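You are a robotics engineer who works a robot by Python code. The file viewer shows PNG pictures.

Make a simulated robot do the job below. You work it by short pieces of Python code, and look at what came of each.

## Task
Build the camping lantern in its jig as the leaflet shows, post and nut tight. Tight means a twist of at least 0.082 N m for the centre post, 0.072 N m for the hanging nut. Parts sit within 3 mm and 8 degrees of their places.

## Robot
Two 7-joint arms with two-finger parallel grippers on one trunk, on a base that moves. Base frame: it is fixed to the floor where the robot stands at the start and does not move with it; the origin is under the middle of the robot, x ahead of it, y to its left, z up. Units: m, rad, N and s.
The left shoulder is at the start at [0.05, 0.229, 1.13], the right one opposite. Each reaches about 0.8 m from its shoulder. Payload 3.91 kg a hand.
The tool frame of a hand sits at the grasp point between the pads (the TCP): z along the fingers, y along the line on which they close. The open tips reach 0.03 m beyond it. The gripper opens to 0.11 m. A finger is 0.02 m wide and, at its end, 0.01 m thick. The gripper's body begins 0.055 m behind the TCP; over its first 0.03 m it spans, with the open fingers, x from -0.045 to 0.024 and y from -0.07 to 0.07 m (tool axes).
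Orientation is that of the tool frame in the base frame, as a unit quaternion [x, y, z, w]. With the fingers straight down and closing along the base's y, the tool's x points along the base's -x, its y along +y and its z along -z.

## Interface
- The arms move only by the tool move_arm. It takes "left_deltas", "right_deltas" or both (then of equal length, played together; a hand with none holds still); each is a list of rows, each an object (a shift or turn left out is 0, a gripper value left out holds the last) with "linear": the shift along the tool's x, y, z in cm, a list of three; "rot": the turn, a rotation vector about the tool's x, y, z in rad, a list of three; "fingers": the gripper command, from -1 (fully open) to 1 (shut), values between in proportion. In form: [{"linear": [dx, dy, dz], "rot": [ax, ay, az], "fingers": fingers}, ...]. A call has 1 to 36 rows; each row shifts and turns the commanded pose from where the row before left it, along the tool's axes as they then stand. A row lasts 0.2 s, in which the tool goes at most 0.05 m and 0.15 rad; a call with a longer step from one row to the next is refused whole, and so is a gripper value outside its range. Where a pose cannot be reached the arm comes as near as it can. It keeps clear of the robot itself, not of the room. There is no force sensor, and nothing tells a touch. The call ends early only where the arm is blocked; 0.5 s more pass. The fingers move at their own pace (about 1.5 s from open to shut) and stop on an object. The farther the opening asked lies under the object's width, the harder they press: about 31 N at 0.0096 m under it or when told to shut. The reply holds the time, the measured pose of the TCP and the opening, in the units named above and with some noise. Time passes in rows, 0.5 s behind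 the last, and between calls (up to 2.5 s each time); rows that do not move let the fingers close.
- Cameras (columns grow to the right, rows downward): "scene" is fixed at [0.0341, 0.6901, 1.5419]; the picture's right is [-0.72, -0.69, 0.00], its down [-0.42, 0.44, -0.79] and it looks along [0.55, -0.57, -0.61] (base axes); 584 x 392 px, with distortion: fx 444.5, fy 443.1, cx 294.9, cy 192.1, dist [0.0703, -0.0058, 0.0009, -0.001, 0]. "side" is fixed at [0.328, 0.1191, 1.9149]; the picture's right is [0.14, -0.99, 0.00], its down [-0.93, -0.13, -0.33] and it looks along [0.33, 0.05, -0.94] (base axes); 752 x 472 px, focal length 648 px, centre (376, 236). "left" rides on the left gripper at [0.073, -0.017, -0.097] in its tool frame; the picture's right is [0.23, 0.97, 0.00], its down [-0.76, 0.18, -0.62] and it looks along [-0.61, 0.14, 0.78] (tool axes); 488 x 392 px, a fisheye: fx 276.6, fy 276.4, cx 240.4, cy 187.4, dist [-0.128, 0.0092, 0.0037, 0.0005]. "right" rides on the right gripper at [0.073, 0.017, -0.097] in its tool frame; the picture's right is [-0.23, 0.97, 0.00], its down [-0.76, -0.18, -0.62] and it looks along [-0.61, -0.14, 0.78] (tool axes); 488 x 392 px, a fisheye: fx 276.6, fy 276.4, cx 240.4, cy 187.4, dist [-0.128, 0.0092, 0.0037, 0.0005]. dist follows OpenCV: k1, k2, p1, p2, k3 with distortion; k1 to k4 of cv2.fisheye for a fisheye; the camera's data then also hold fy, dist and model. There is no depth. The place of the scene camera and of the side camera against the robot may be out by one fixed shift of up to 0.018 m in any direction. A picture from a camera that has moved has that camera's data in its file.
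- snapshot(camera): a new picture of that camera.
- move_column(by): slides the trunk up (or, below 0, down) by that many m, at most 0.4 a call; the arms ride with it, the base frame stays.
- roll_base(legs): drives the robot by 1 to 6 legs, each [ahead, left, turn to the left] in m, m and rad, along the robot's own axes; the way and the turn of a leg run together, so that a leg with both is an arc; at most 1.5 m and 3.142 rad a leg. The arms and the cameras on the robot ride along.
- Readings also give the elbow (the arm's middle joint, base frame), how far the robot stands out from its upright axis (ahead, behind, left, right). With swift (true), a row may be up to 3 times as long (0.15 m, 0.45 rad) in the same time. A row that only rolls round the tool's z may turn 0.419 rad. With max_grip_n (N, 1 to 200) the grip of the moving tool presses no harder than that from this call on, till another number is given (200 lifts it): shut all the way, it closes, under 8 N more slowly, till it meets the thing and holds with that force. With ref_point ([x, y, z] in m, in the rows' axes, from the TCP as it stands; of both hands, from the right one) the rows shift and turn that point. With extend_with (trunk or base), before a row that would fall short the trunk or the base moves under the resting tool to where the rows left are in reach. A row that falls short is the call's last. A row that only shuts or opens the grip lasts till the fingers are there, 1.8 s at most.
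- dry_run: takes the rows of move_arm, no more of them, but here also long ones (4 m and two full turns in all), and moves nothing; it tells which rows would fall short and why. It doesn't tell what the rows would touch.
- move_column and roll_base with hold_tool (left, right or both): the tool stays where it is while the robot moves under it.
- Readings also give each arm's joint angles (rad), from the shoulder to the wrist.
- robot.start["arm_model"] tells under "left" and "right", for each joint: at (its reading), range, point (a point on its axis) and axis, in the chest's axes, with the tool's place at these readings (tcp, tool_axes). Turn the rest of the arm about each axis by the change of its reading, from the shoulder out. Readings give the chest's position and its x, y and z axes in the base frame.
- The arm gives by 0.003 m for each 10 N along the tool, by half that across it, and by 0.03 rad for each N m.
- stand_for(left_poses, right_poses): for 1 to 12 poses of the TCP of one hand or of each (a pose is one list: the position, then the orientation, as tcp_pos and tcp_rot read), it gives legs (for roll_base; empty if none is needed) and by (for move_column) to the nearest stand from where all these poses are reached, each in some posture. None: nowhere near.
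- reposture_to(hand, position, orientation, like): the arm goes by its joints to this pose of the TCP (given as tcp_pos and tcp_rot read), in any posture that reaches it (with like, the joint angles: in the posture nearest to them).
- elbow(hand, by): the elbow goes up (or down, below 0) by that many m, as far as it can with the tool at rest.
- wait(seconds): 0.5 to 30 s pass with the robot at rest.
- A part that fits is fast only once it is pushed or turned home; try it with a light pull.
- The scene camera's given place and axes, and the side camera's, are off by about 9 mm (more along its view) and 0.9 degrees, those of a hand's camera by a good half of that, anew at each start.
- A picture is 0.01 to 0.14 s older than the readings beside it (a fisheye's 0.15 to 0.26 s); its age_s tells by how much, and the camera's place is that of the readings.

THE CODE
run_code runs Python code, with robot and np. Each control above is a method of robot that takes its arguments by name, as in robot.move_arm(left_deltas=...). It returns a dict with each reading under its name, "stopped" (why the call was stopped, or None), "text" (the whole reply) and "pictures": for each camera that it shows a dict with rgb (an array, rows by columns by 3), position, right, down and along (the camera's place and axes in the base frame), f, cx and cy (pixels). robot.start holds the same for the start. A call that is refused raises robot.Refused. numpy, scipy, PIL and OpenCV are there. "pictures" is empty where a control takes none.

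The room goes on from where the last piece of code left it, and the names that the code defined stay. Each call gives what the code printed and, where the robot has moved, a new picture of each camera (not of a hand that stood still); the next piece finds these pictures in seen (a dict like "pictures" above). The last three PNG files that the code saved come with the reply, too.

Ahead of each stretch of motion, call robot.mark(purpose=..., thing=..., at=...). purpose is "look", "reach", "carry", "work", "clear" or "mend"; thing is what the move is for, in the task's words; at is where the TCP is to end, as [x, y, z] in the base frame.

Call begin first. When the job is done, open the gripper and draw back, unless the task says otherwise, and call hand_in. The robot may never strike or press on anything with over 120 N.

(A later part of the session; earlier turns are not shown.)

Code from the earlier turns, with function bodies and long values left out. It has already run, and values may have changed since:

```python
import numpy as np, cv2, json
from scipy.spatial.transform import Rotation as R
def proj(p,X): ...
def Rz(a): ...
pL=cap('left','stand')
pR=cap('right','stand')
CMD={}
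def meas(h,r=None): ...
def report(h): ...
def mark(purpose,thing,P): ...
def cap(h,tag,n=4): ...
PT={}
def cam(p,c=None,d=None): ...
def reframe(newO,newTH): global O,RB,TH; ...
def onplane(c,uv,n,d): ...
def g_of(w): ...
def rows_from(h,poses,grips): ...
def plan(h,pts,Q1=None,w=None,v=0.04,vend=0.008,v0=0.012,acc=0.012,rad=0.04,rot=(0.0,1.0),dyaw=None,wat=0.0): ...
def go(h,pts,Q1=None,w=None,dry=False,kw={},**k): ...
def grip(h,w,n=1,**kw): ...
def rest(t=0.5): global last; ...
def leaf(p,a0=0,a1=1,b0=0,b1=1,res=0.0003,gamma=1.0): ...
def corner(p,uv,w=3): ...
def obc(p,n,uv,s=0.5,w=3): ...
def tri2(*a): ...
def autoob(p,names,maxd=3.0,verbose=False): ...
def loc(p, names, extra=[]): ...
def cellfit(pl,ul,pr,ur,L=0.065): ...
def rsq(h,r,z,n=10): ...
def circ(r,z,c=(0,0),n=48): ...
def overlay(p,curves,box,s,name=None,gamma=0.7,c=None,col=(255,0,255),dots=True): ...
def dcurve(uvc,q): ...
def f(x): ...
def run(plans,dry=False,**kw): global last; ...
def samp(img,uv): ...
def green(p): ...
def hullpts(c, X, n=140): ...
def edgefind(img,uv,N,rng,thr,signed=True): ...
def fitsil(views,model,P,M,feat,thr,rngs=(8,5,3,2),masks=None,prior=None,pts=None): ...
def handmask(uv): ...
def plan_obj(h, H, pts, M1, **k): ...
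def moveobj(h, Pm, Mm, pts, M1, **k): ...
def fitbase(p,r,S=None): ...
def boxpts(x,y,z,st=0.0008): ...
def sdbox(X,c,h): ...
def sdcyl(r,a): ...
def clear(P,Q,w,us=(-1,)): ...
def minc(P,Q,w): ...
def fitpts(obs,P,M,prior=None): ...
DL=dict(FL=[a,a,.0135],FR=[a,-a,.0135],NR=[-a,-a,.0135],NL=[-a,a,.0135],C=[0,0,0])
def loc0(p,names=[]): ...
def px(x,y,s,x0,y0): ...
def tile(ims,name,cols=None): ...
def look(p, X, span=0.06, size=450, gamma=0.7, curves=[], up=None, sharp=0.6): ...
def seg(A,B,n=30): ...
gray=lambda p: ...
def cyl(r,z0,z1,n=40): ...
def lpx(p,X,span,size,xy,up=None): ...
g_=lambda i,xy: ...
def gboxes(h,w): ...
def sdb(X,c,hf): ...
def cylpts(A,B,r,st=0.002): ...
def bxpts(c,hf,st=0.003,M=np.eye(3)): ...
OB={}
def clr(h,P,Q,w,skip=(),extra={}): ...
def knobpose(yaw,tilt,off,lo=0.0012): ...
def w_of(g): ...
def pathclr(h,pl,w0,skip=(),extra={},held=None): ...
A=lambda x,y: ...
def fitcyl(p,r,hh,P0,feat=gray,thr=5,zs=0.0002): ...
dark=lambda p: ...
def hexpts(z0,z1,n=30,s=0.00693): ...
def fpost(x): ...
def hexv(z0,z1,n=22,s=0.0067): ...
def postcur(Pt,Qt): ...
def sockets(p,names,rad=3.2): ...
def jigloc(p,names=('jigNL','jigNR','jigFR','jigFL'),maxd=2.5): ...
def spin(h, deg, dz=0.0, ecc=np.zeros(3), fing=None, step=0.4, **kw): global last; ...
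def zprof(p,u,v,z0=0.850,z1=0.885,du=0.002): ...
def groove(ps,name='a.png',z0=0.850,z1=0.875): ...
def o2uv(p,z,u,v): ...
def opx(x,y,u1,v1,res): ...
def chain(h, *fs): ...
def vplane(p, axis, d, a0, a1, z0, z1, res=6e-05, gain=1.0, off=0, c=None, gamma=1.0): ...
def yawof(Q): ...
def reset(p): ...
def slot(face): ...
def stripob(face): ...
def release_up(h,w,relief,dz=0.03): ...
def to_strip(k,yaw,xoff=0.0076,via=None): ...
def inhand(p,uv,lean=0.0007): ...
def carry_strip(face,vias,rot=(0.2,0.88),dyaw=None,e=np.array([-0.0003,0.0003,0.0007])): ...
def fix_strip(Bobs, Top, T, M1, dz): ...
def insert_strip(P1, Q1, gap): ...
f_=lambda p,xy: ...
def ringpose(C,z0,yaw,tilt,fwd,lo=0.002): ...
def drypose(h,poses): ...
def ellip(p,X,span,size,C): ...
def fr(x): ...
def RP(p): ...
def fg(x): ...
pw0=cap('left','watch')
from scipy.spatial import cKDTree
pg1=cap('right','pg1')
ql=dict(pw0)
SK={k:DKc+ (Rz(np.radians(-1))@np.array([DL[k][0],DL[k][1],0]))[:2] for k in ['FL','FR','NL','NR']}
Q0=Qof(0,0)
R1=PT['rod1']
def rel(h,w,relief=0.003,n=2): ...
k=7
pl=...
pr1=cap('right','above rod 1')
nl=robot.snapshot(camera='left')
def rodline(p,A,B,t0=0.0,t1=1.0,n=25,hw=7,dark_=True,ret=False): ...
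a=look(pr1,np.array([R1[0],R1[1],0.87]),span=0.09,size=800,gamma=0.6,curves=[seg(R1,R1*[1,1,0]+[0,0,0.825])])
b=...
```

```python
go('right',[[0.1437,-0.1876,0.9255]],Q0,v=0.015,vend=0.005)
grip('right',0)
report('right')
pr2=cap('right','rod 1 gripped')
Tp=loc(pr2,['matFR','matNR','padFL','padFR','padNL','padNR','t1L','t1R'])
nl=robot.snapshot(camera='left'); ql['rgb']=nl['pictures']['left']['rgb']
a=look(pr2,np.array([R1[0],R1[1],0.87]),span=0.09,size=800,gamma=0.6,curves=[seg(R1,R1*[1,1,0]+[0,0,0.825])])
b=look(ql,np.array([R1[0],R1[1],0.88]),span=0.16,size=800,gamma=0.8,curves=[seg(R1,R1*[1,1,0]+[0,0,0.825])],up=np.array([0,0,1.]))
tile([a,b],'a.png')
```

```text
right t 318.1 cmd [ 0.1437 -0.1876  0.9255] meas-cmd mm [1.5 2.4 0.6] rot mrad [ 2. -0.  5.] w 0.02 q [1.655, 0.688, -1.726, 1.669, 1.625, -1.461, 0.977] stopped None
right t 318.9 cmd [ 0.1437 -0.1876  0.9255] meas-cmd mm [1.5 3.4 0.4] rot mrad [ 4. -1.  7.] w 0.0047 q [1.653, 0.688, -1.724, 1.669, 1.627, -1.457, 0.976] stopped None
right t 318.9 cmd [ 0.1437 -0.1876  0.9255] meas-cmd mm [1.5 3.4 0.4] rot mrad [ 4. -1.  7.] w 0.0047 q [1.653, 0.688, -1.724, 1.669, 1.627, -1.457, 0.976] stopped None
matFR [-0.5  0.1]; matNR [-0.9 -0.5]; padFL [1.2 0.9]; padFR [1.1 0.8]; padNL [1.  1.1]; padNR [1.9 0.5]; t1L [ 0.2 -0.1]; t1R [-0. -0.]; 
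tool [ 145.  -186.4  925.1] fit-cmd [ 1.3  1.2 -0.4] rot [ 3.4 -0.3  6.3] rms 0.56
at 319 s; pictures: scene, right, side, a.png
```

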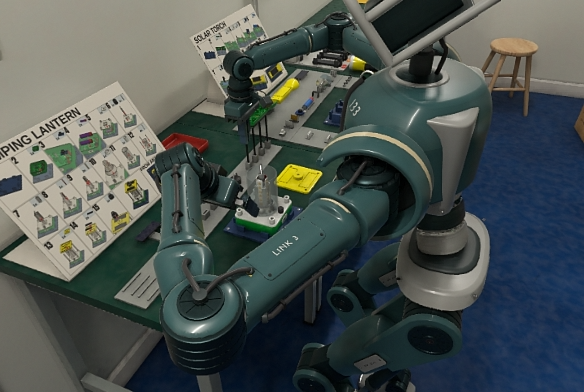

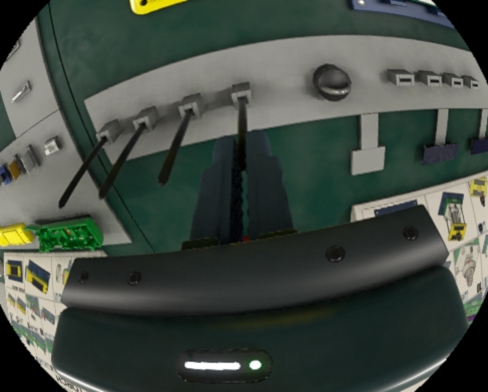

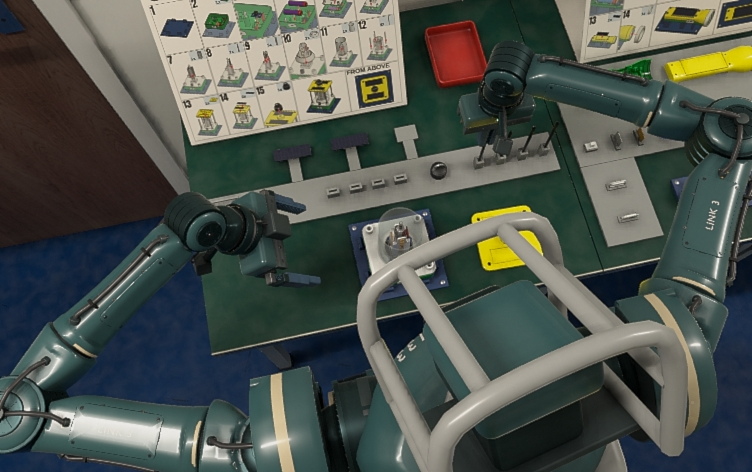

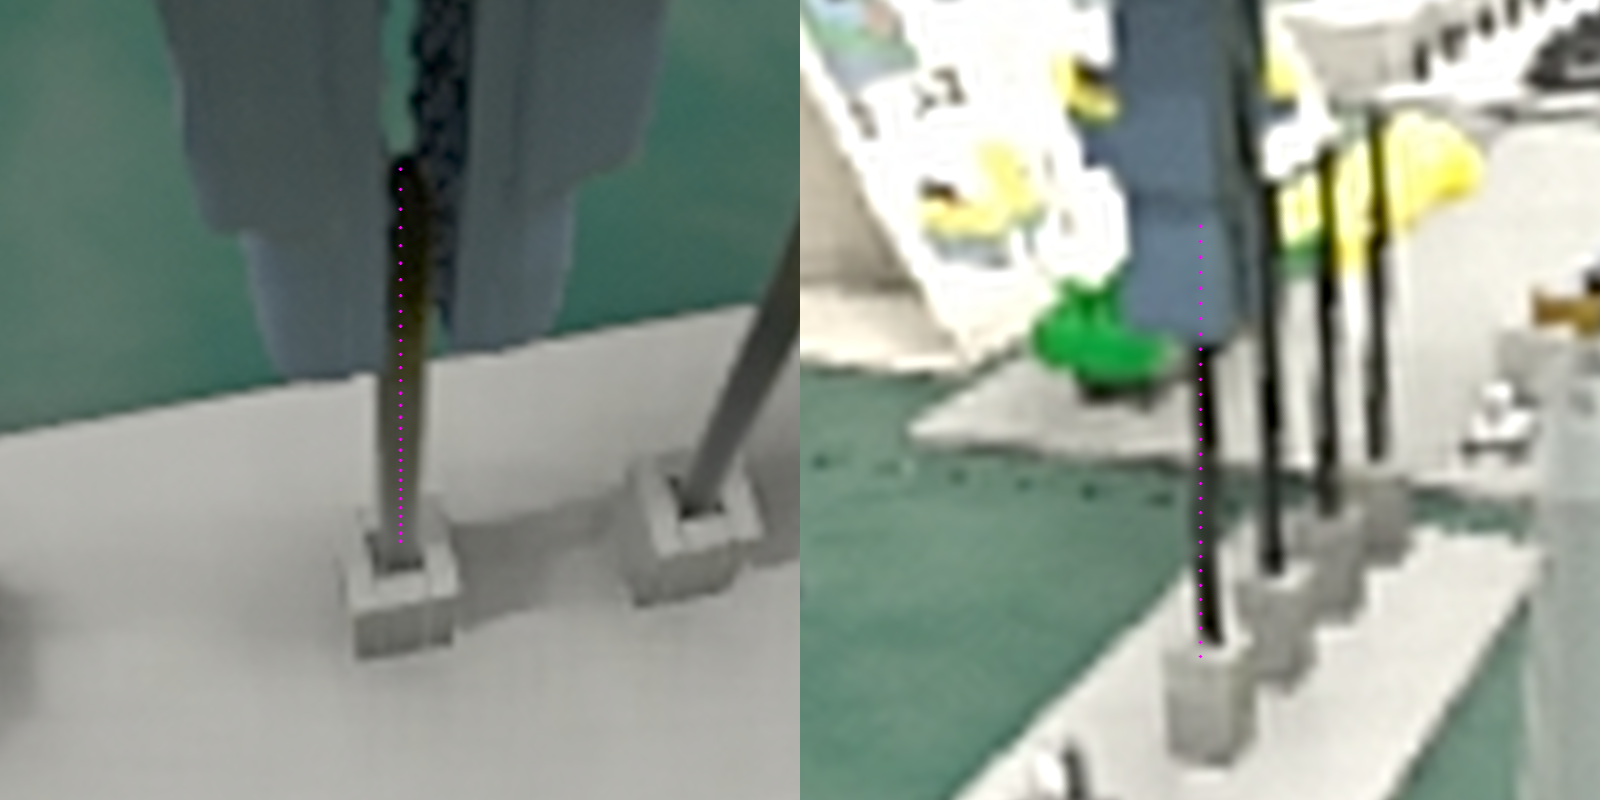

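```python
OB.pop('rod1',None)
def rodclr(pl,L=0.121):
    allp={k:cKDTree(v) for k,v in OB.items()}
    out={}
    ps=[p for p,_ in pl[0]]
    for a,b in zip(ps[:-1],ps[1:]):
        for t in np.linspace(0,1,6):
            P=a+(b-a)*t; pts=P[None]-np.array([[0,0,z] for z in np.linspace(0.02,L,25)])
            for k,T in allp.items():
                d=T.query(pts)[0].min()-0.0025
                if k not in out or d<out[k]: out[k]=d
    return sorted([(round(v*1000,1),k) for k,v in out.items()])[:4]
P=CMD['right'][0].copy(); s=SK['NL']
tgt=np.array([s[0]-0.0003,s[1]-0.0003,0.987])
pl=chain('right',lambda: plan('right',[P+[0,0,0.03]],Q0,v=0.016,v0=0.006,vend=0.016),
  lambda: plan('right',[[0.125,-0.175,0.995],[-0.05,-0.09,1.0],[-0.072,-0.01,1.0],[-0.055,0.038,0.997],tgt],Q0,v=0.04,v0=0.016,vend=0.006,rad=0.03))
for (P_,Q),g in zip(*pl): print(np.round(P_,4))
print(pathclr('right',pl,0.005), rodclr(pl))
print(run({'right':pl},dry=True))
```

```text
[ 0.1437 -0.1876  0.9328]
[ 0.1437 -0.1876  0.9441]
[ 0.1437 -0.1876  0.9555]
[ 0.1352 -0.1819  0.9731]
[ 0.1146 -0.1702  0.9923]
[ 0.0814 -0.1538  0.9962]
[ 0.0475 -0.1374  0.9972]
[ 0.0137 -0.1209  0.9982]
[-0.0201 -0.1045  0.9991]
[-0.0489 -0.0811  0.9999]
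[-0.0621 -0.046   1.    ]
[-0.0678 -0.0091  0.9996]
[-0.0604  0.022   0.9977]
[-0.0493  0.0395  0.9924]
[-0.0415  0.0449  0.987 ]
[(13.1, 'globe', 'tip', [-0.042, 0.045, 0.987]), (25.0, 'rod2', 'finger', [0.144, -0.188, 0.933]), (37.4, 'sF', 'tip', [-0.042, 0.045, 0.987]), (37.6, 'sL', 'tip', [-0.042, 0.045, 0.987])] [(np.float64(6.8), 'sockNL'), (np.float64(19.0), 'deck'), (np.float64(21.3), 'knob'), (np.float64(22.2), 'globe')]
15 rows every row is in reach
None
at 319 s; pictures: scene, side
```

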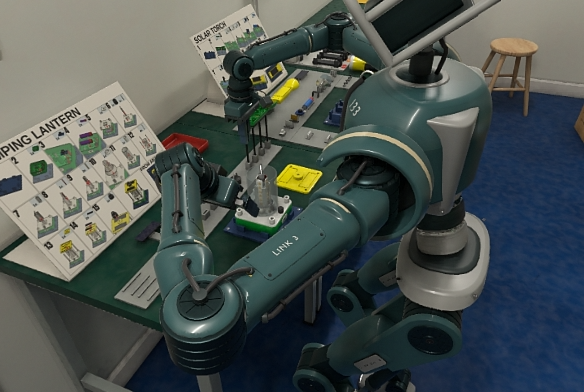

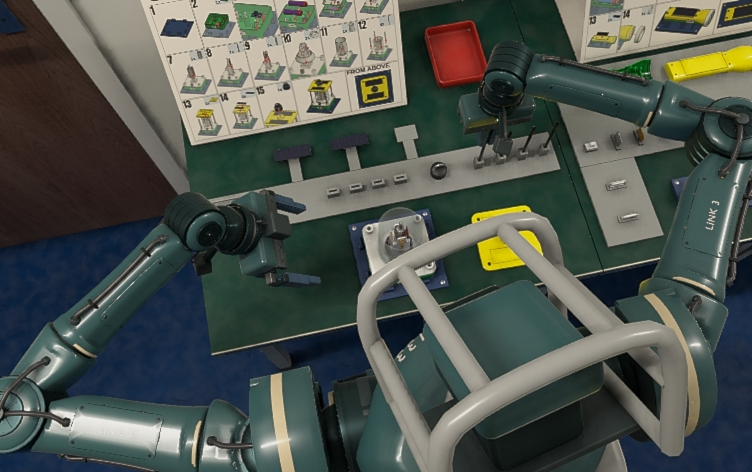

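```python
pl=chain('right',lambda: plan('right',[P+[0,0,0.042]],Q0,v=0.018,v0=0.006,vend=0.018),
  lambda: plan('right',[[0.13,-0.178,0.996],[-0.05,-0.09,1.0],[-0.072,-0.01,1.0],[-0.055,0.038,0.997],tgt],Q0,v=0.04,v0=0.016,vend=0.006,rad=0.03))
print(pathclr('right',pl,0.005), rodclr(pl))
mark('carry','rod',[s[0],s[1],0.965])
run({'right':pl}); rest(0.5)
def both(tag):
    global pR,pL
    pR=cap('right',tag)
    pL=dict(pw0); ims=[robot.snapshot(camera='left')['pictures']['left']['rgb'].astype(float) for _ in range(4)]
    pL['rgb']=np.clip(np.mean(ims,0),0,255).astype(np.uint8)
    return pR,pL
both('rod 1 over NL')
try: jigloc(pR)
except Exception as e: print(e)
def showsock(s,name='a.png',z=0.865,span=0.05):
    X=np.array([s[0],s[1],z]); cur=[circ(0.0062,0.858,c=s),circ(0.0033,0.858,c=s,n=24),seg(np.array([s[0],s[1],0.858]),np.array([s[0],s[1],0.94]))]
    ims=[look(pR,X,span=span,size=600,gamma=0.9,curves=[]),look(pL,X,span=span,size=600,gamma=1.5,curves=[],up=np.array([0,0,1.])),
         look(pR,X,span=span,size=600,gamma=0.9,curves=cur),look(pL,X,span=span,size=600,gamma=1.5,curves=cur,up=np.array([0,0,1.]))]
    tile(ims,name,2)
showsock(s)
```

```text
[(13.1, 'globe', 'tip', [-0.042, 0.045, 0.987]), (25.1, 'rod2', 'tip', [0.144, -0.188, 0.936]), (37.4, 'sF', 'tip', [-0.042, 0.045, 0.987]), (37.6, 'sL', 'tip', [-0.042, 0.045, 0.987])] [(np.float64(6.8), 'sockNL'), (np.float64(19.0), 'deck'), (np.float64(21.3), 'knob'), (np.float64(22.2), 'globe')]
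right t 322.3 cmd [-0.0415  0.0449  0.987 ] meas-cmd mm [-0.6  0.5 -1. ] rot mrad [-2.  0.  7.] w 0.0047 q [1.81, 0.087, -1.621, 1.911, 1.785, -1.464, 1.81] stopped None
jigNL [0.7 0.6]; jigNR [-2.   1.4]; jigFL [0.6 0.5]; 
tool [-42.2  44.6 985.4] fit-cmd [-0.7 -0.3 -1.6] rot [ 1.7 -0.7  4.6] rms 0.84
at 323 s; pictures: scene, right, side, a.png
```

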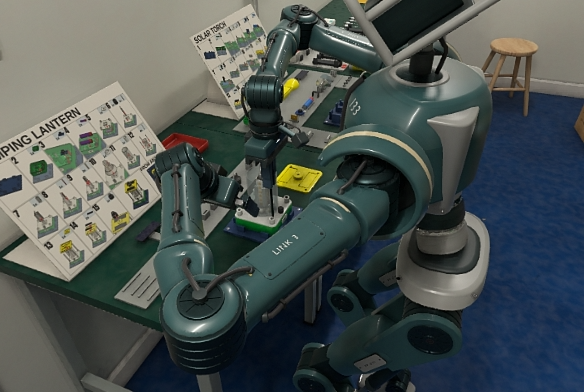

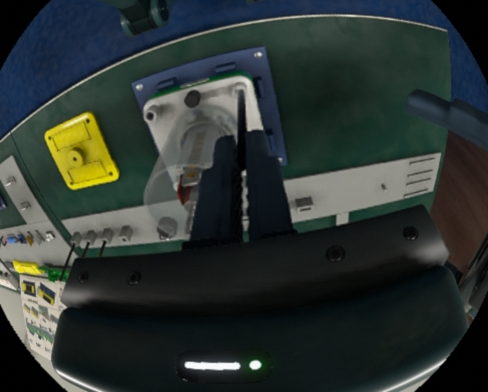

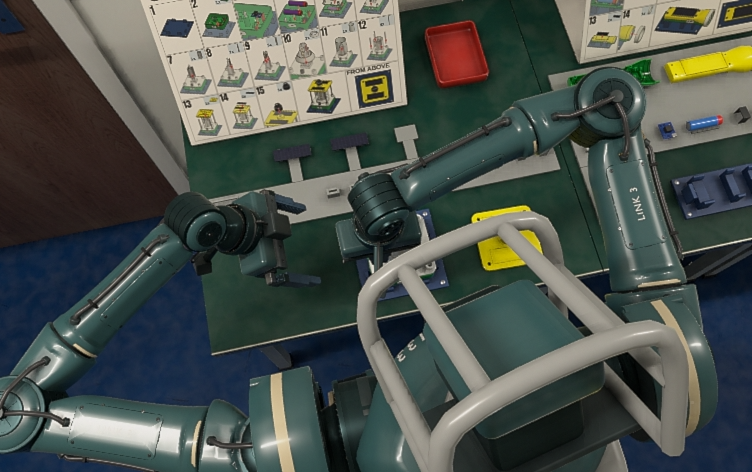

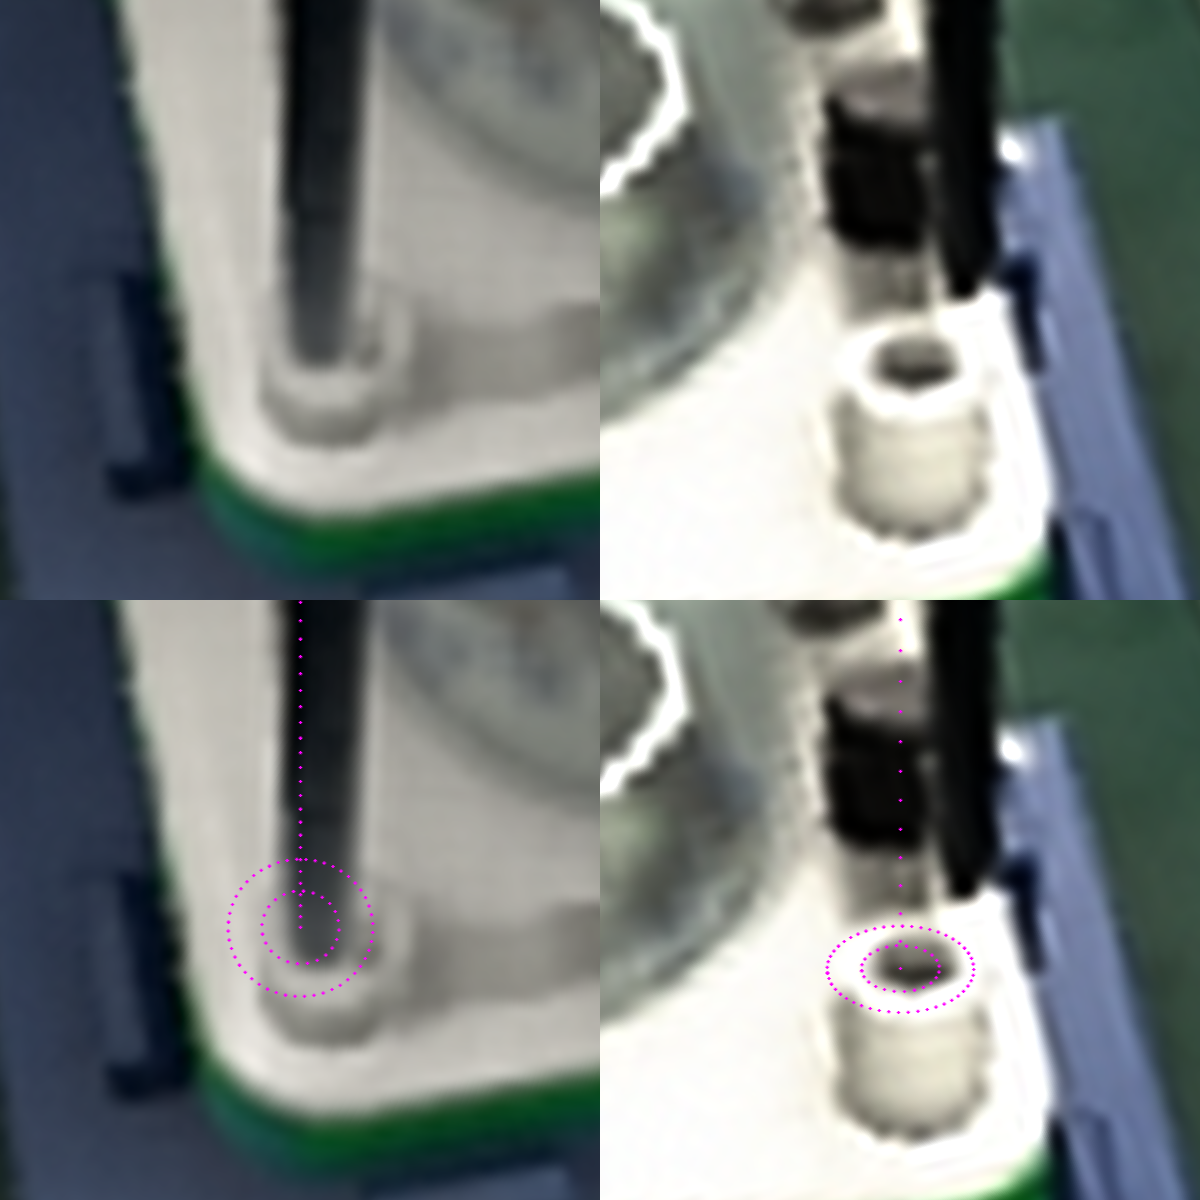

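```python
from scipy.ndimage import map_coordinates
from scipy.optimize import least_squares
def P2(p,X): return np.asarray(proj(p,np.atleast_2d(X))).reshape(-1,2)
def rodobs(p,A,B,n=25,hw=7,r=0.0025,minc=25):
    g=p['rgb'].astype(float).mean(2); out=[]
    C=np.array(cam(p)['position']) if isinstance(cam(p),dict) else None
    for t in np.linspace(0,1,n):
        X=A+(B-A)*t; uv=P2(p,X)[0]; d=P2(p,X+(B-A)*0.01)[0]-uv; d/=np.linalg.norm(d); nn=np.array([-d[1],d[0]])
        if not(5<uv[0]<g.shape[1]-5 and 5<uv[1]<g.shape[0]-5): continue
        e=np.cross(B-A,X-C); e/=np.linalg.norm(e); hwid=abs((P2(p,X+e*r)[0]-uv)@nn)
        s=np.arange(-hw-hwid,hw+hwid+0.01,0.1); pr=np.zeros(len(s))
        for k in (-1,0,1):
            q=uv[None]+s[:,None]*nn+k*d*0.7; pr+=map_coordinates(g,[q[:,1],q[:,0]],order=3,mode='nearest')/3
        gr=np.gradient(pr,s); k=int(round(hwid*10)); sc=np.minimum(-gr[:-2*k],gr[2*k:]); i=np.argmax(sc)
        if sc[i]<minc/2.5: continue
        def pk(a,j):
            lo=max(j-10,0); hi=min(j+11,len(a)); j2=lo+np.argmax(a[lo:hi]); return s[j2]
        e1=pk(-gr,i); e2=pk(gr,i+2*k)
        out.append((t,uv+nn*(e1+e2)/2,nn,(e2-e1)/(2*hwid),sc[i]))
    return out
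print(type(cam(pR)), cam(pR).keys() if isinstance(cam(pR),dict) else cam(pR))
def fitrod(views,x0,z0,z1,verbose=True,rng={},hw=7):
    x=np.array(x0,float)
    for it,h_ in enumerate((hw,3,2)):
        A=np.array([x[0],x[1],z0]); B=np.array([x[2],x[3],z1]); O=[]
        for i,p in enumerate(views):
            ta,tb=rng.get(i,(0,1))
            for o in rodobs(p,A+(B-A)*ta,A+(B-A)*tb,hw=h_):
                if 0.6<o[3]<1.45: O.append((i,ta+(tb-ta)*o[0],o[1],o[2],o[3]))
        def res(x):
            A=np.array([x[0],x[1],z0]); B=np.array([x[2],x[3],z1])
            return np.array([(P2(views[i],A+(B-A)*t)[0]-uv)@nn for i,t,uv,nn,_ in O])
        x=least_squares(res,x,loss='soft_l1',f_scale=0.2,x_scale=1e-3).x
    r=res(x)
    if verbose: print('rod at z0',np.round(x[:2]*1000,2),'at z1',np.round(x[2:]*1000,2),'lean deg',np.round(np.degrees((x[2:]-x[:2])/(z1-z0)),2),'n',[sum(o[0]==i for o in O) for i in range(len(views))],'mad',round(np.median(abs(r)),2),'w',np.round([np.median([o[4] for o in O if o[0]==i]) for i in range(len(views))],2))
    return x
xr=fitrod([pR,pL],[-0.0465,0.0445,-0.043,0.0445],0.872,0.95)
```

```text
<class 'dict'> dict_keys(['f', 'fy', 'cx', 'cy', 'dist', 'model', 'rgb', 'position', 'right', 'down', 'along'])
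numpy/_core/fromnumeric.py:3860: RuntimeWarning: Mean of empty slice.
  return _methods._mean(a, axis=axis, dtype=dtype,
numpy/_core/_methods.py:144: RuntimeWarning: invalid value encountered in scalar divide
  ret = ret.dtype.type(ret / rcount)
rod at z0 [-46.5  44.5] at z1 [-43.   44.5] lean deg [2.57 0.  ] n [0, 0] mad nan w [nan nan]
at 323 s; pictures: none, as the robot has not moved
```

```python
print(proj(pR,np.array([-0.0465,0.0445,0.872])), proj(pR,np.array([[-0.0465,0.0445,0.872],[-0.043,0.0445,0.95]])))
print(cam(pR)['position'],cam(pL)['position'], pR['position'])
print(proj(cam(pR),np.array([[-0.0465,0.0445,0.872],[-0.043,0.0445,0.95]])))
print(proj(cam(pL),np.array([[-0.0465,0.0445,0.872],[-0.043,0.0445,0.95]])))
```

```text
[[ 208.3325 -296.7593]] [[ 208.3325 -296.7593]
 [ 198.5393 -384.9911]]
[-0.1164  0.0593  1.0854] [-0.0177  0.2698  1.0226] [0.5448 0.1596 1.0825]
[[240.4283  92.4546]
 [242.4292 141.4279]]
[[184.0335  95.5385]
 [168.5526 169.5602]]
at 323 s; pictures: none, as the robot has not moved
```

```python
def P2(p,X):
    c=p if ('tag' not in p and 'id' not in p) else cam(p)
    return np.asarray(proj(c,np.atleast_2d(X))).reshape(-1,2)
def rodobs(p,A,B,n=25,hw=7,r=0.0025,minc=25):
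    c=cam(p) if 'tag' in p else p
    g=p['rgb'].astype(float).mean(2); out=[]; C=np.array(c['position'])
    from scipy.ndimage import spline_filter
    gs=spline_filter(g,3)
    for t in np.linspace(0,1,n):
        X=A+(B-A)*t; uv=P2(c,X)[0]; d=P2(c,X+(B-A)*0.01)[0]-uv; d/=np.linalg.norm(d); nn=np.array([-d[1],d[0]])
        if not(5<uv[0]<g.shape[1]-5 and 5<uv[1]<g.shape[0]-5): continue
        e=np.cross(B-A,X-C); e/=np.linalg.norm(e); hwid=abs((P2(c,X+e*r)[0]-uv)@nn)
        s=np.arange(-hw-hwid,hw+hwid+0.01,0.1); pr=np.zeros(len(s))
        for k in (-1,0,1):
            q=uv[None]+s[:,None]*nn+k*d*0.7; pr+=map_coordinates(gs,[q[:,1],q[:,0]],order=3,mode='nearest',prefilter=False)/3
        gr=np.gradient(pr,s); k=int(round(hwid*10)); sc=np.minimum(-gr[:-2*k],gr[2*k:]); i=np.argmax(sc)
        if sc[i]<minc/2.5: continue
        def pk(a,j):
            lo=max(j-10,0); hi=min(j+11,len(a)); j2=lo+np.argmax(a[lo:hi]); return s[j2]
        e1=pk(-gr,i); e2=pk(gr,i+2*k)
        out.append((t,uv+nn*(e1+e2)/2,nn,(e2-e1)/(2*hwid),sc[i]))
    return out
xr=fitrod([cam(pR),cam(pL)],[-0.0465,0.0445,-0.043,0.0445],0.872,0.95)
# sockets: ortho views at socket-top height
ims=[]
for p in (pg1,pR,pL):
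    row=[]
    for k in ('NL','FL','FR','NR'):
        s_=SK[k]; c=cam(p)
        uu,vv=np.meshgrid(np.linspace(0.010,-0.010,300),np.linspace(0.010,-0.010,300),indexing='ij')
        X=np.stack([uu+s_[0],vv+s_[1],uu*0+0.858],-1).reshape(-1,3); q=P2(c,X)
        im=np.stack([map_coordinates(p['rgb'][...,ch].astype(float),[q[:,1],q[:,0]],order=3,mode='nearest') for ch in range(3)],-1).reshape(300,300,3)
        im=np.clip(im,0,255); im=(255*(im/255)**1.5).astype(np.uint8)
        im[150,::4]=(255,0,255); im[::4,150]=(255,0,255)
        ims.append(im)
tile(ims,'a.png',4)
```

```text
rod at z0 [-46.76  44.85] at z1 [-44.85  44.44] lean deg [ 1.4 -0.3] n [23, 25] mad 0.11 w [1.12 1.08]
at 323 s; pictures: a.png
```

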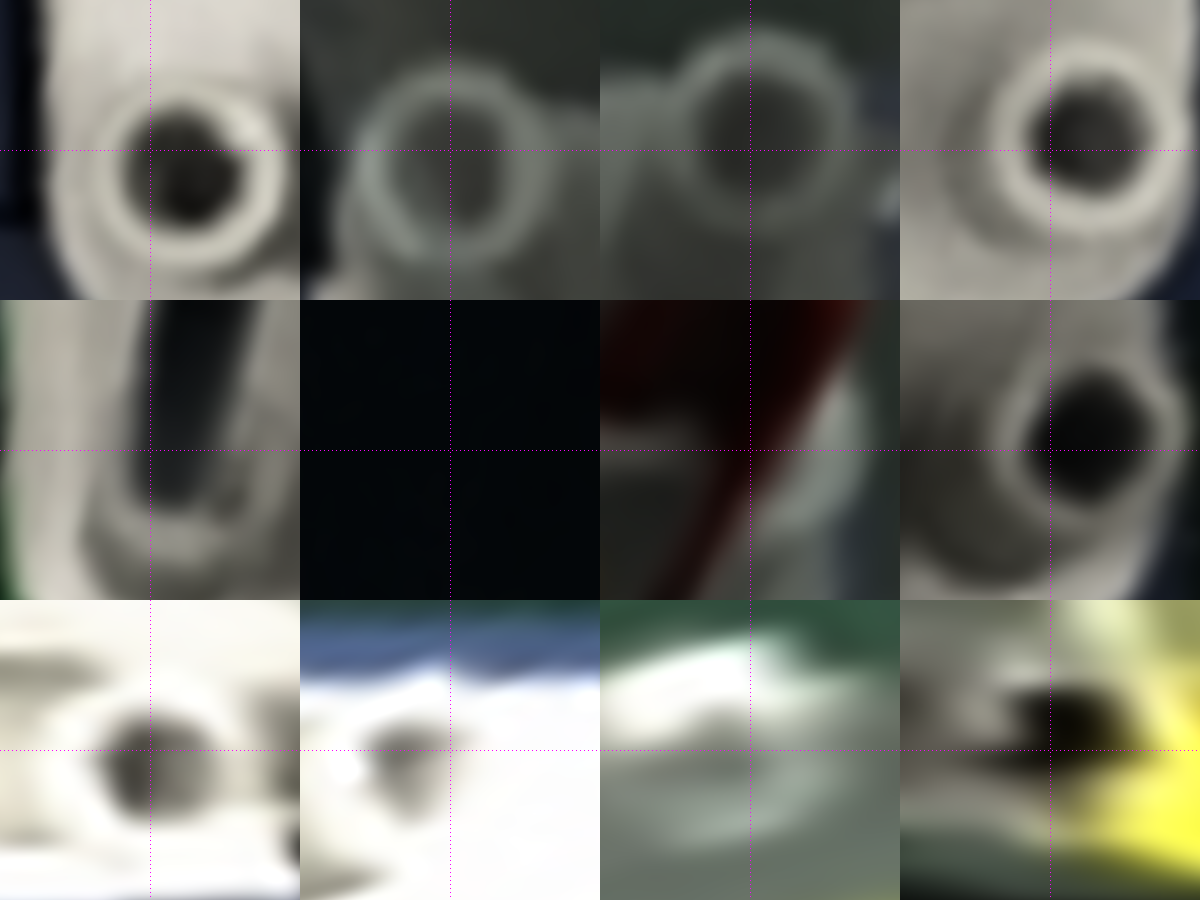

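```python
from scipy.spatial.transform import Rotation as Rot
DKc=np.array([0.0009,0.0002]); DYAW=0.5
SK={k:DKc+ (Rz(np.radians(DYAW))@np.array([DL[k][0],DL[k][1],0]))[:2] for k in ['FL','FR','NL','NR']}
print(SK)
def rodH(x,z0,z1,ztip):
    a=np.array([x[2]-x[0],x[3]-x[1],z1-z0]); a/=np.linalg.norm(a)
    tip=np.array([x[0],x[1],z0])+a*(ztip-z0)/a[2]
    P,Q=CMD['right']; return Q.T@(tip-P),Q.T@a
def rodpose(H,tip):
    P,Q=CMD['right']; a=Q@H[1]; w=np.cross(a,[0,0,1.]); Q1=Rot.from_rotvec(w).as_matrix()@Q
    return np.asarray(tip)-Q1@H[0],Q1
Hr=rodH(xr,0.872,0.95,0.8653); print(Hr)
s=np.array([-0.0423,0.0427])
P1,Q1=rodpose(Hr,[s[0],s[1],0.8612]); print(P1,Q1)
go('right',[P1],Q1,v=0.003,v0=0.003,vend=0.003); rest(0.5)
both('rod 1 at NL'); jigloc(pR)
xr=fitrod([cam(pR),cam(pL)],[s[0],s[1],s[0],s[1]],0.868,0.948)
showsock(s)
```

```text
{'FL': array([0.0436, 0.0437]), 'FR': array([ 0.0444, -0.0425]), 'NL': array([-0.0426,  0.0429]), 'NR': array([-0.0418, -0.0433])}
(array([ 0.0054, -0.0001,  0.1217]), array([-0.0245, -0.0053, -0.9997]))
[-0.0399  0.0434  0.983 ] [[-0.9997  0.0001  0.0245]
 [-0.0001  1.     -0.0053]
 [-0.0245 -0.0053 -0.9997]]
right t 323.6 cmd [-0.0399  0.0434  0.983 ] meas-cmd mm [-0.1  2.4 -0.3] rot mrad [-3. -0.  7.] w 0.0047 q [1.817, 0.084, -1.632, 1.922, 1.766, -1.464, 1.822] stopped None
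jigNL [1.5 0.2]; jigNR [-1.   0.7]; jigFR [-2.5 -2.3]; jigFL [ 0.3 -0.2]; 
tool [-40.2  44.3 982.7] fit-cmd [-0.3  0.9 -0.3] rot [-2.5 -0.8  7.2] rms 1.32
rod at z0 [-42.46  43.61] at z1 [-42.16  43.76] lean deg [0.22 0.11] n [23, 25] mad 0.09 w [1.1  1.08]
at 324 s; pictures: scene, side, a.png
```

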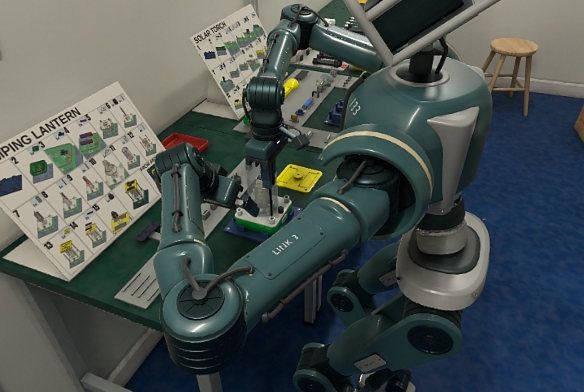

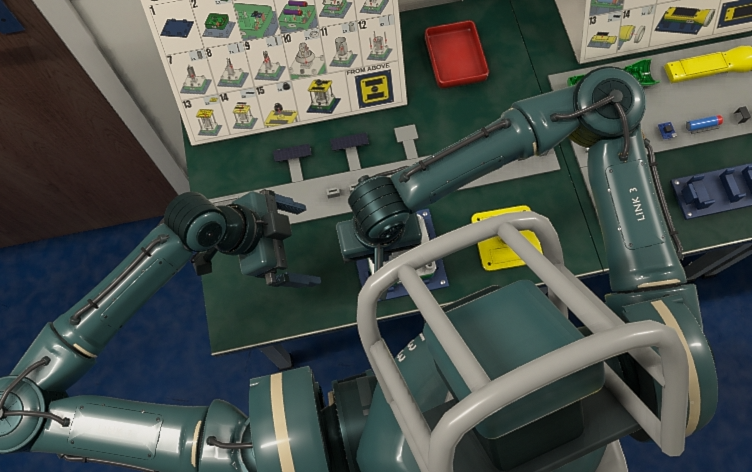

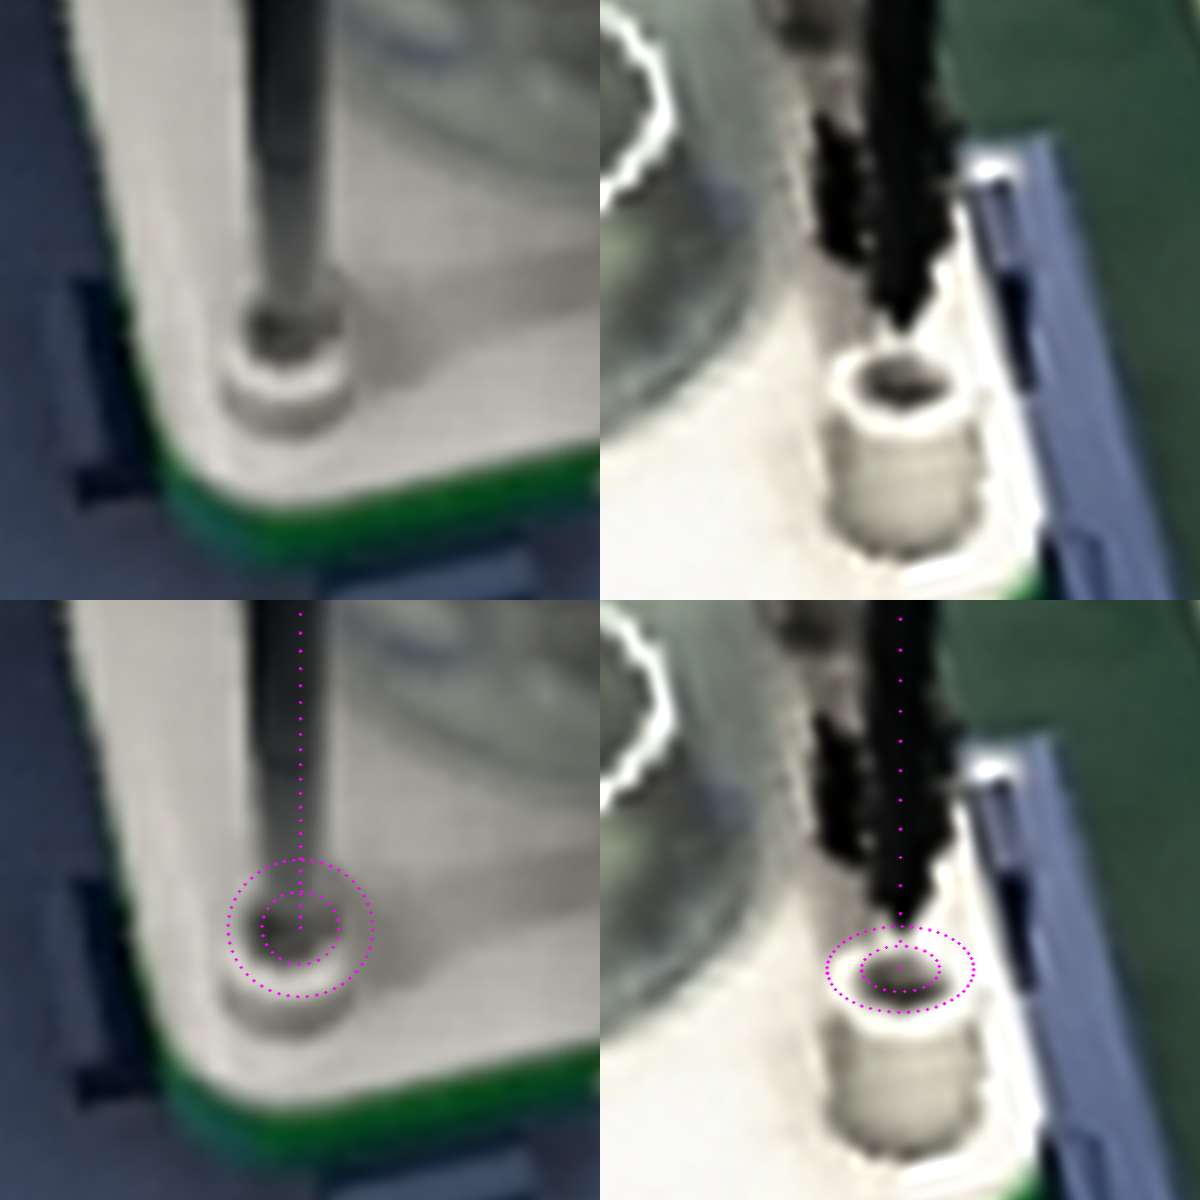

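```python
def dz(h='right'):
    return (meas(h)[0]-CMD[h][0])[2]*1000
P,Q=CMD['right']; b0=dz(); 
go('right',[P-[0,0,0.010]],None,v=0.004,v0=0.003,vend=0.003)
print('give',dz()-b0)
if dz()-b0<2.5:
    go('right',[P-[0,0,0.0205]],None,v=0.003,v0=0.003,vend=0.002)
    print('give',dz()-b0)
both('rod 1 in NL'); jigloc(pR,('jigNL','jigNR','jigFL'))
showsock(s)
```

```text
right t 325.0 cmd [-0.0399  0.0434  0.973 ] meas-cmd mm [-0.1  0.9 -1.4] rot mrad [-3. -0.  7.] w 0.0047 q [1.799, 0.082, -1.651, 1.925, 1.744, -1.45, 1.826] stopped None
give -1.1999999999999789
right t 326.0 cmd [-0.0399  0.0434  0.9625] meas-cmd mm [-1.2  0.7  0.9] rot mrad [-1. -1.  7.] w 0.0047 q [1.784, 0.08, -1.667, 1.929, 1.721, -1.436, 1.831] stopped None
give 1.0999999999999899
jigNL [ 0.6 -0.7]; jigNR [-1.3 -0.2]; jigFL [ 0.2 -1.2]; 
tool [-40.4  43.2 963.4] fit-cmd [-0.5 -0.2  0.9] rot [-0.3 -1.4  5.2] rms 0.62
at 326 s; pictures: scene, right, side, a.png
```

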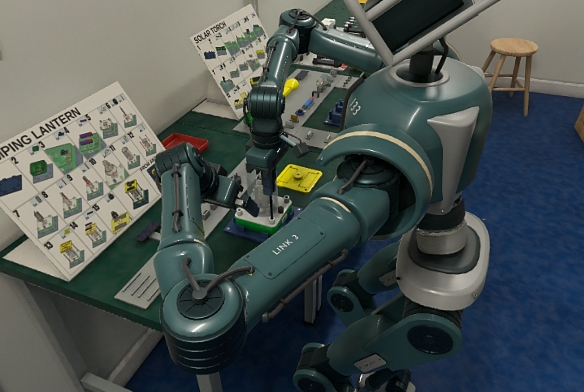

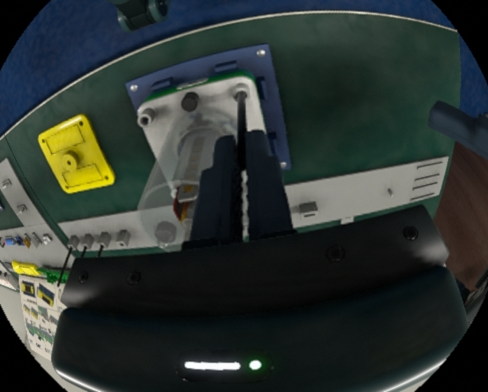

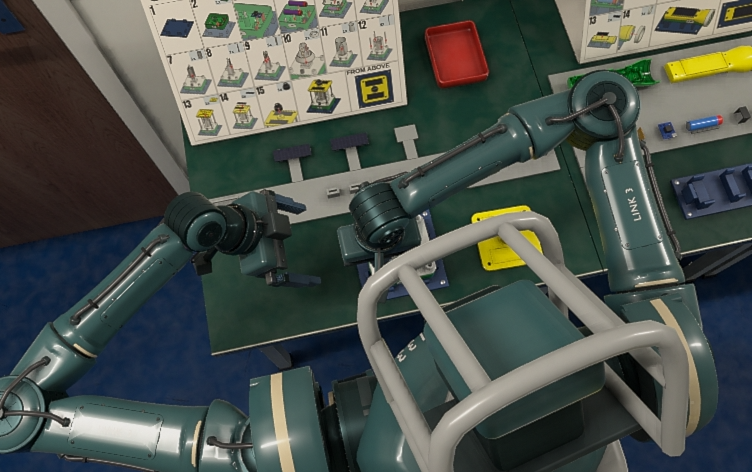

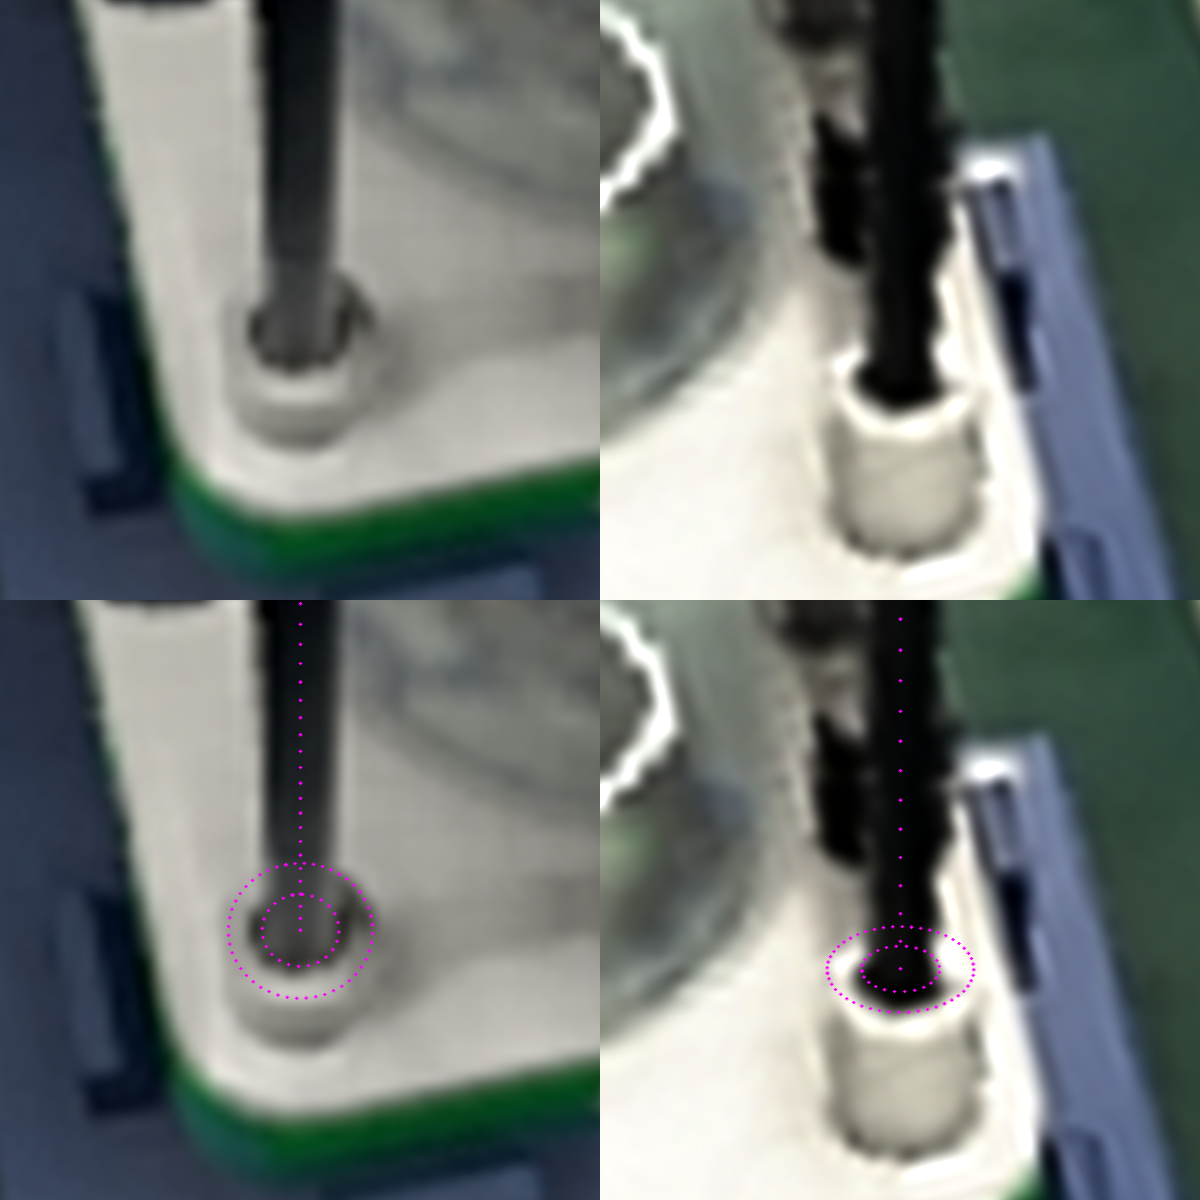

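```python
P,Q=CMD['right']
mark('work','rod',P-[0,0,0.0035])
go('right',[P-[0,0,0.0035]],None,v=0.002,v0=0.002,vend=0.002)
print(meas('right')[0])
both('rod 1 pressed'); jigloc(pR,('jigNL','jigNR','jigFL'))
xr=fitrod([cam(pR),cam(pL)],[s[0],s[1],s[0],s[1]],0.866,0.925)
```

```text
right t 326.5 cmd [-0.0399  0.0434  0.959 ] meas-cmd mm [-1.4  0.9  4.4] rot mrad [-1. -1.  7.] w 0.0047 q [1.782, 0.08, -1.667, 1.929, 1.721, -1.436, 1.833] stopped None
[-0.0413  0.0443  0.9634]
jigNL [ 0.7 -0.9]; jigNR [-2.   0.2]; jigFL [-0.1 -0.8]; 
tool [-41.1  43.6 963.8] fit-cmd [-1.2  0.2  4.8] rot [-0.  -1.9  5. ] rms 0.81
rod at z0 [-42.96  43.62] at z1 [-42.32  42.87] lean deg [ 0.62 -0.73] n [21, 25] mad 0.18 w [1.11 1.09]
at 327 s; pictures: scene, side
```

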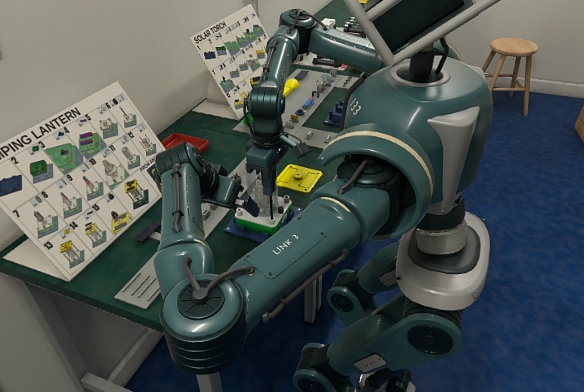

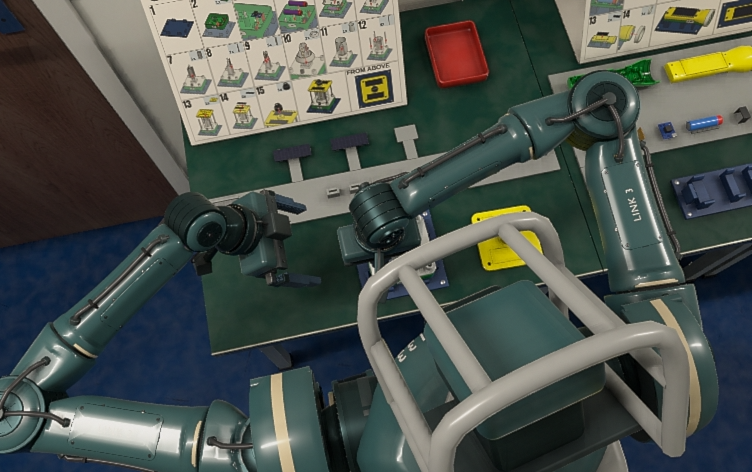

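```python
def letgo_rod():
    P,Q=CMD['right']
    pl=chain('right',lambda: rel('right',0.014,0.004,1), lambda: plan('right',[[P[0]-0.0005,P[1],1.012]],Q,v=0.03,v0=0.006,vend=0.012))
    mark('clear','rod',pl[0][-1][0]); run({'right':pl})
letgo_rod()
both('rod 1 released'); jigloc(pR,('jigNL','jigNR','jigFL'))
xr=fitrod([cam(pR),cam(pL)],[s[0],s[1],s[0],s[1]],0.866,0.945)
X=np.array([s[0],s[1],0.91]); cur=[seg(np.array([s[0],s[1],0.858]),np.array([s[0],s[1],0.955]))]
tile([look(pR,X,span=0.1,size=700,gamma=0.9,curves=cur),look(pL,X,span=0.14,size=700,gamma=1.2,curves=cur,up=np.array([0,0,1.]))],'a.png')
```

```text
right t 328.1 cmd [-0.0404  0.0434  1.012 ] meas-cmd mm [-1.3  0.6 -2.4] rot mrad [ 1. -1.  7.] w 0.0137 q [1.859, 0.094, -1.587, 1.908, 1.822, -1.497, 1.805] stopped None
jigNL [ 1.7 -0.1]; jigNR [-1.5  0.7]; jigFL [1.4 0.4]; 
tool [ -40.9   43.1 1009.8] fit-cmd [-0.5 -0.3 -2.2] rot [0.9 0.  5. ] rms 0.93
rod at z0 [-42.78  43.64] at z1 [-42.35  42.77] lean deg [ 0.31 -0.63] n [24, 24] mad 0.14 w [1.08 1.09]
at 328 s; pictures: scene, right, side, a.png
```

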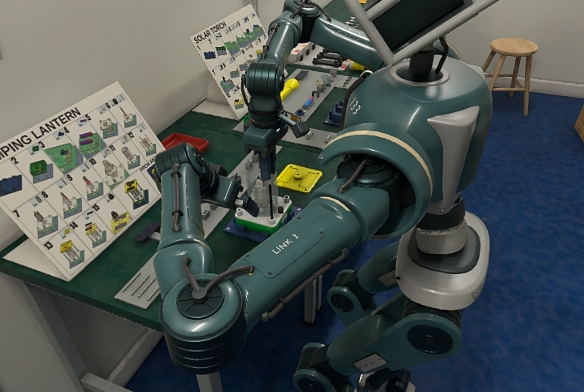

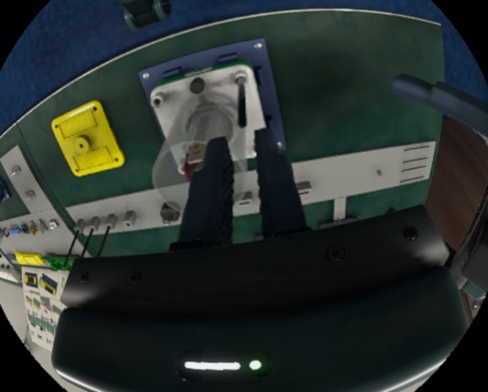

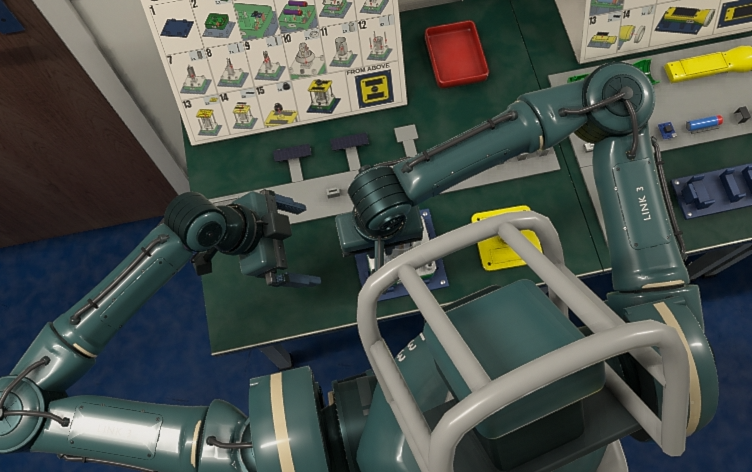

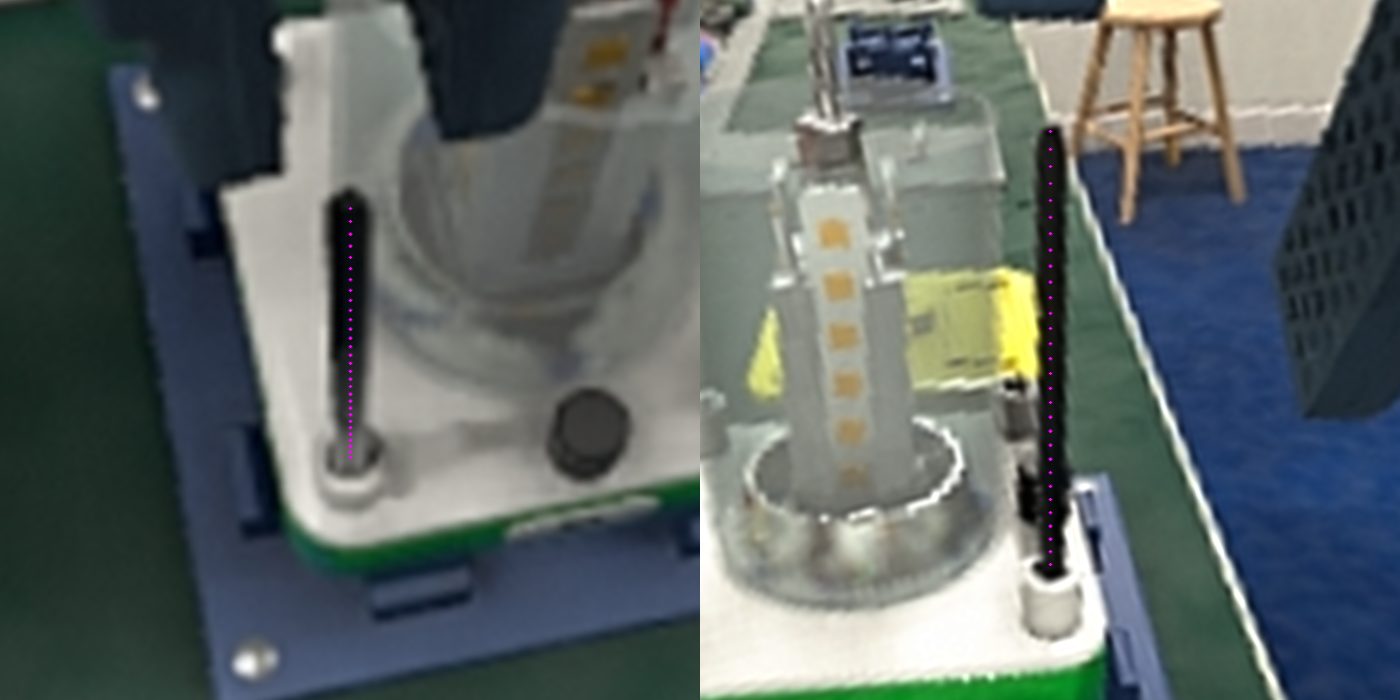

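```python
OB['rNL']=np.array([[s[0],s[1],z] for z in np.linspace(0.85,0.957,50)])
RX={}
for i in (2,3,4):
    R=PT['rod%d'%i]
    RX[i]=fitrod([cam(pr1),cam(pr2),cam(pL)],[R[0]-0.001,R[1]-0.001,R[0],R[1]-0.001],0.835,0.908,hw=3)
R=np.array([RX[2][2],RX[2][3]])
pl=plan('right',[[-0.03,0.01,1.02],[0.10,-0.17,1.012],[R[0],R[1],0.98],[R[0],R[1]-0.0005,0.956]],Q0,w=0.02,wat=0.1,v=0.045)
print(pathclr('right',pl,0.02))
```

```text
Traceback (most recent call last):
  File "code201", line 5, in <module>
    RX[i]=fitrod([cam(pr1),cam(pr2),cam(pL)],[R[0]-0.001,R[1]-0.001,R[0],R[1]-0.001],0.835,0.908,hw=3)
                  ~~~^^^^^
  File "code16", line 30, in cam
    pos,M=mount(h,c); P,Q=toolpose(p,d)
          ~~~~~^^^^^
  File "code16", line 20, in mount
    return NOM[h][0]+c[:3],NOM[h][1]@R.from_rotvec(c[3:]).as_matrix().T
                                     ^^^^^^^^^^^^^
AttributeError: 'numpy.ndarray' object has no attribute 'from_rotvec'
at 328 s; pictures: none, as the robot has not moved
```

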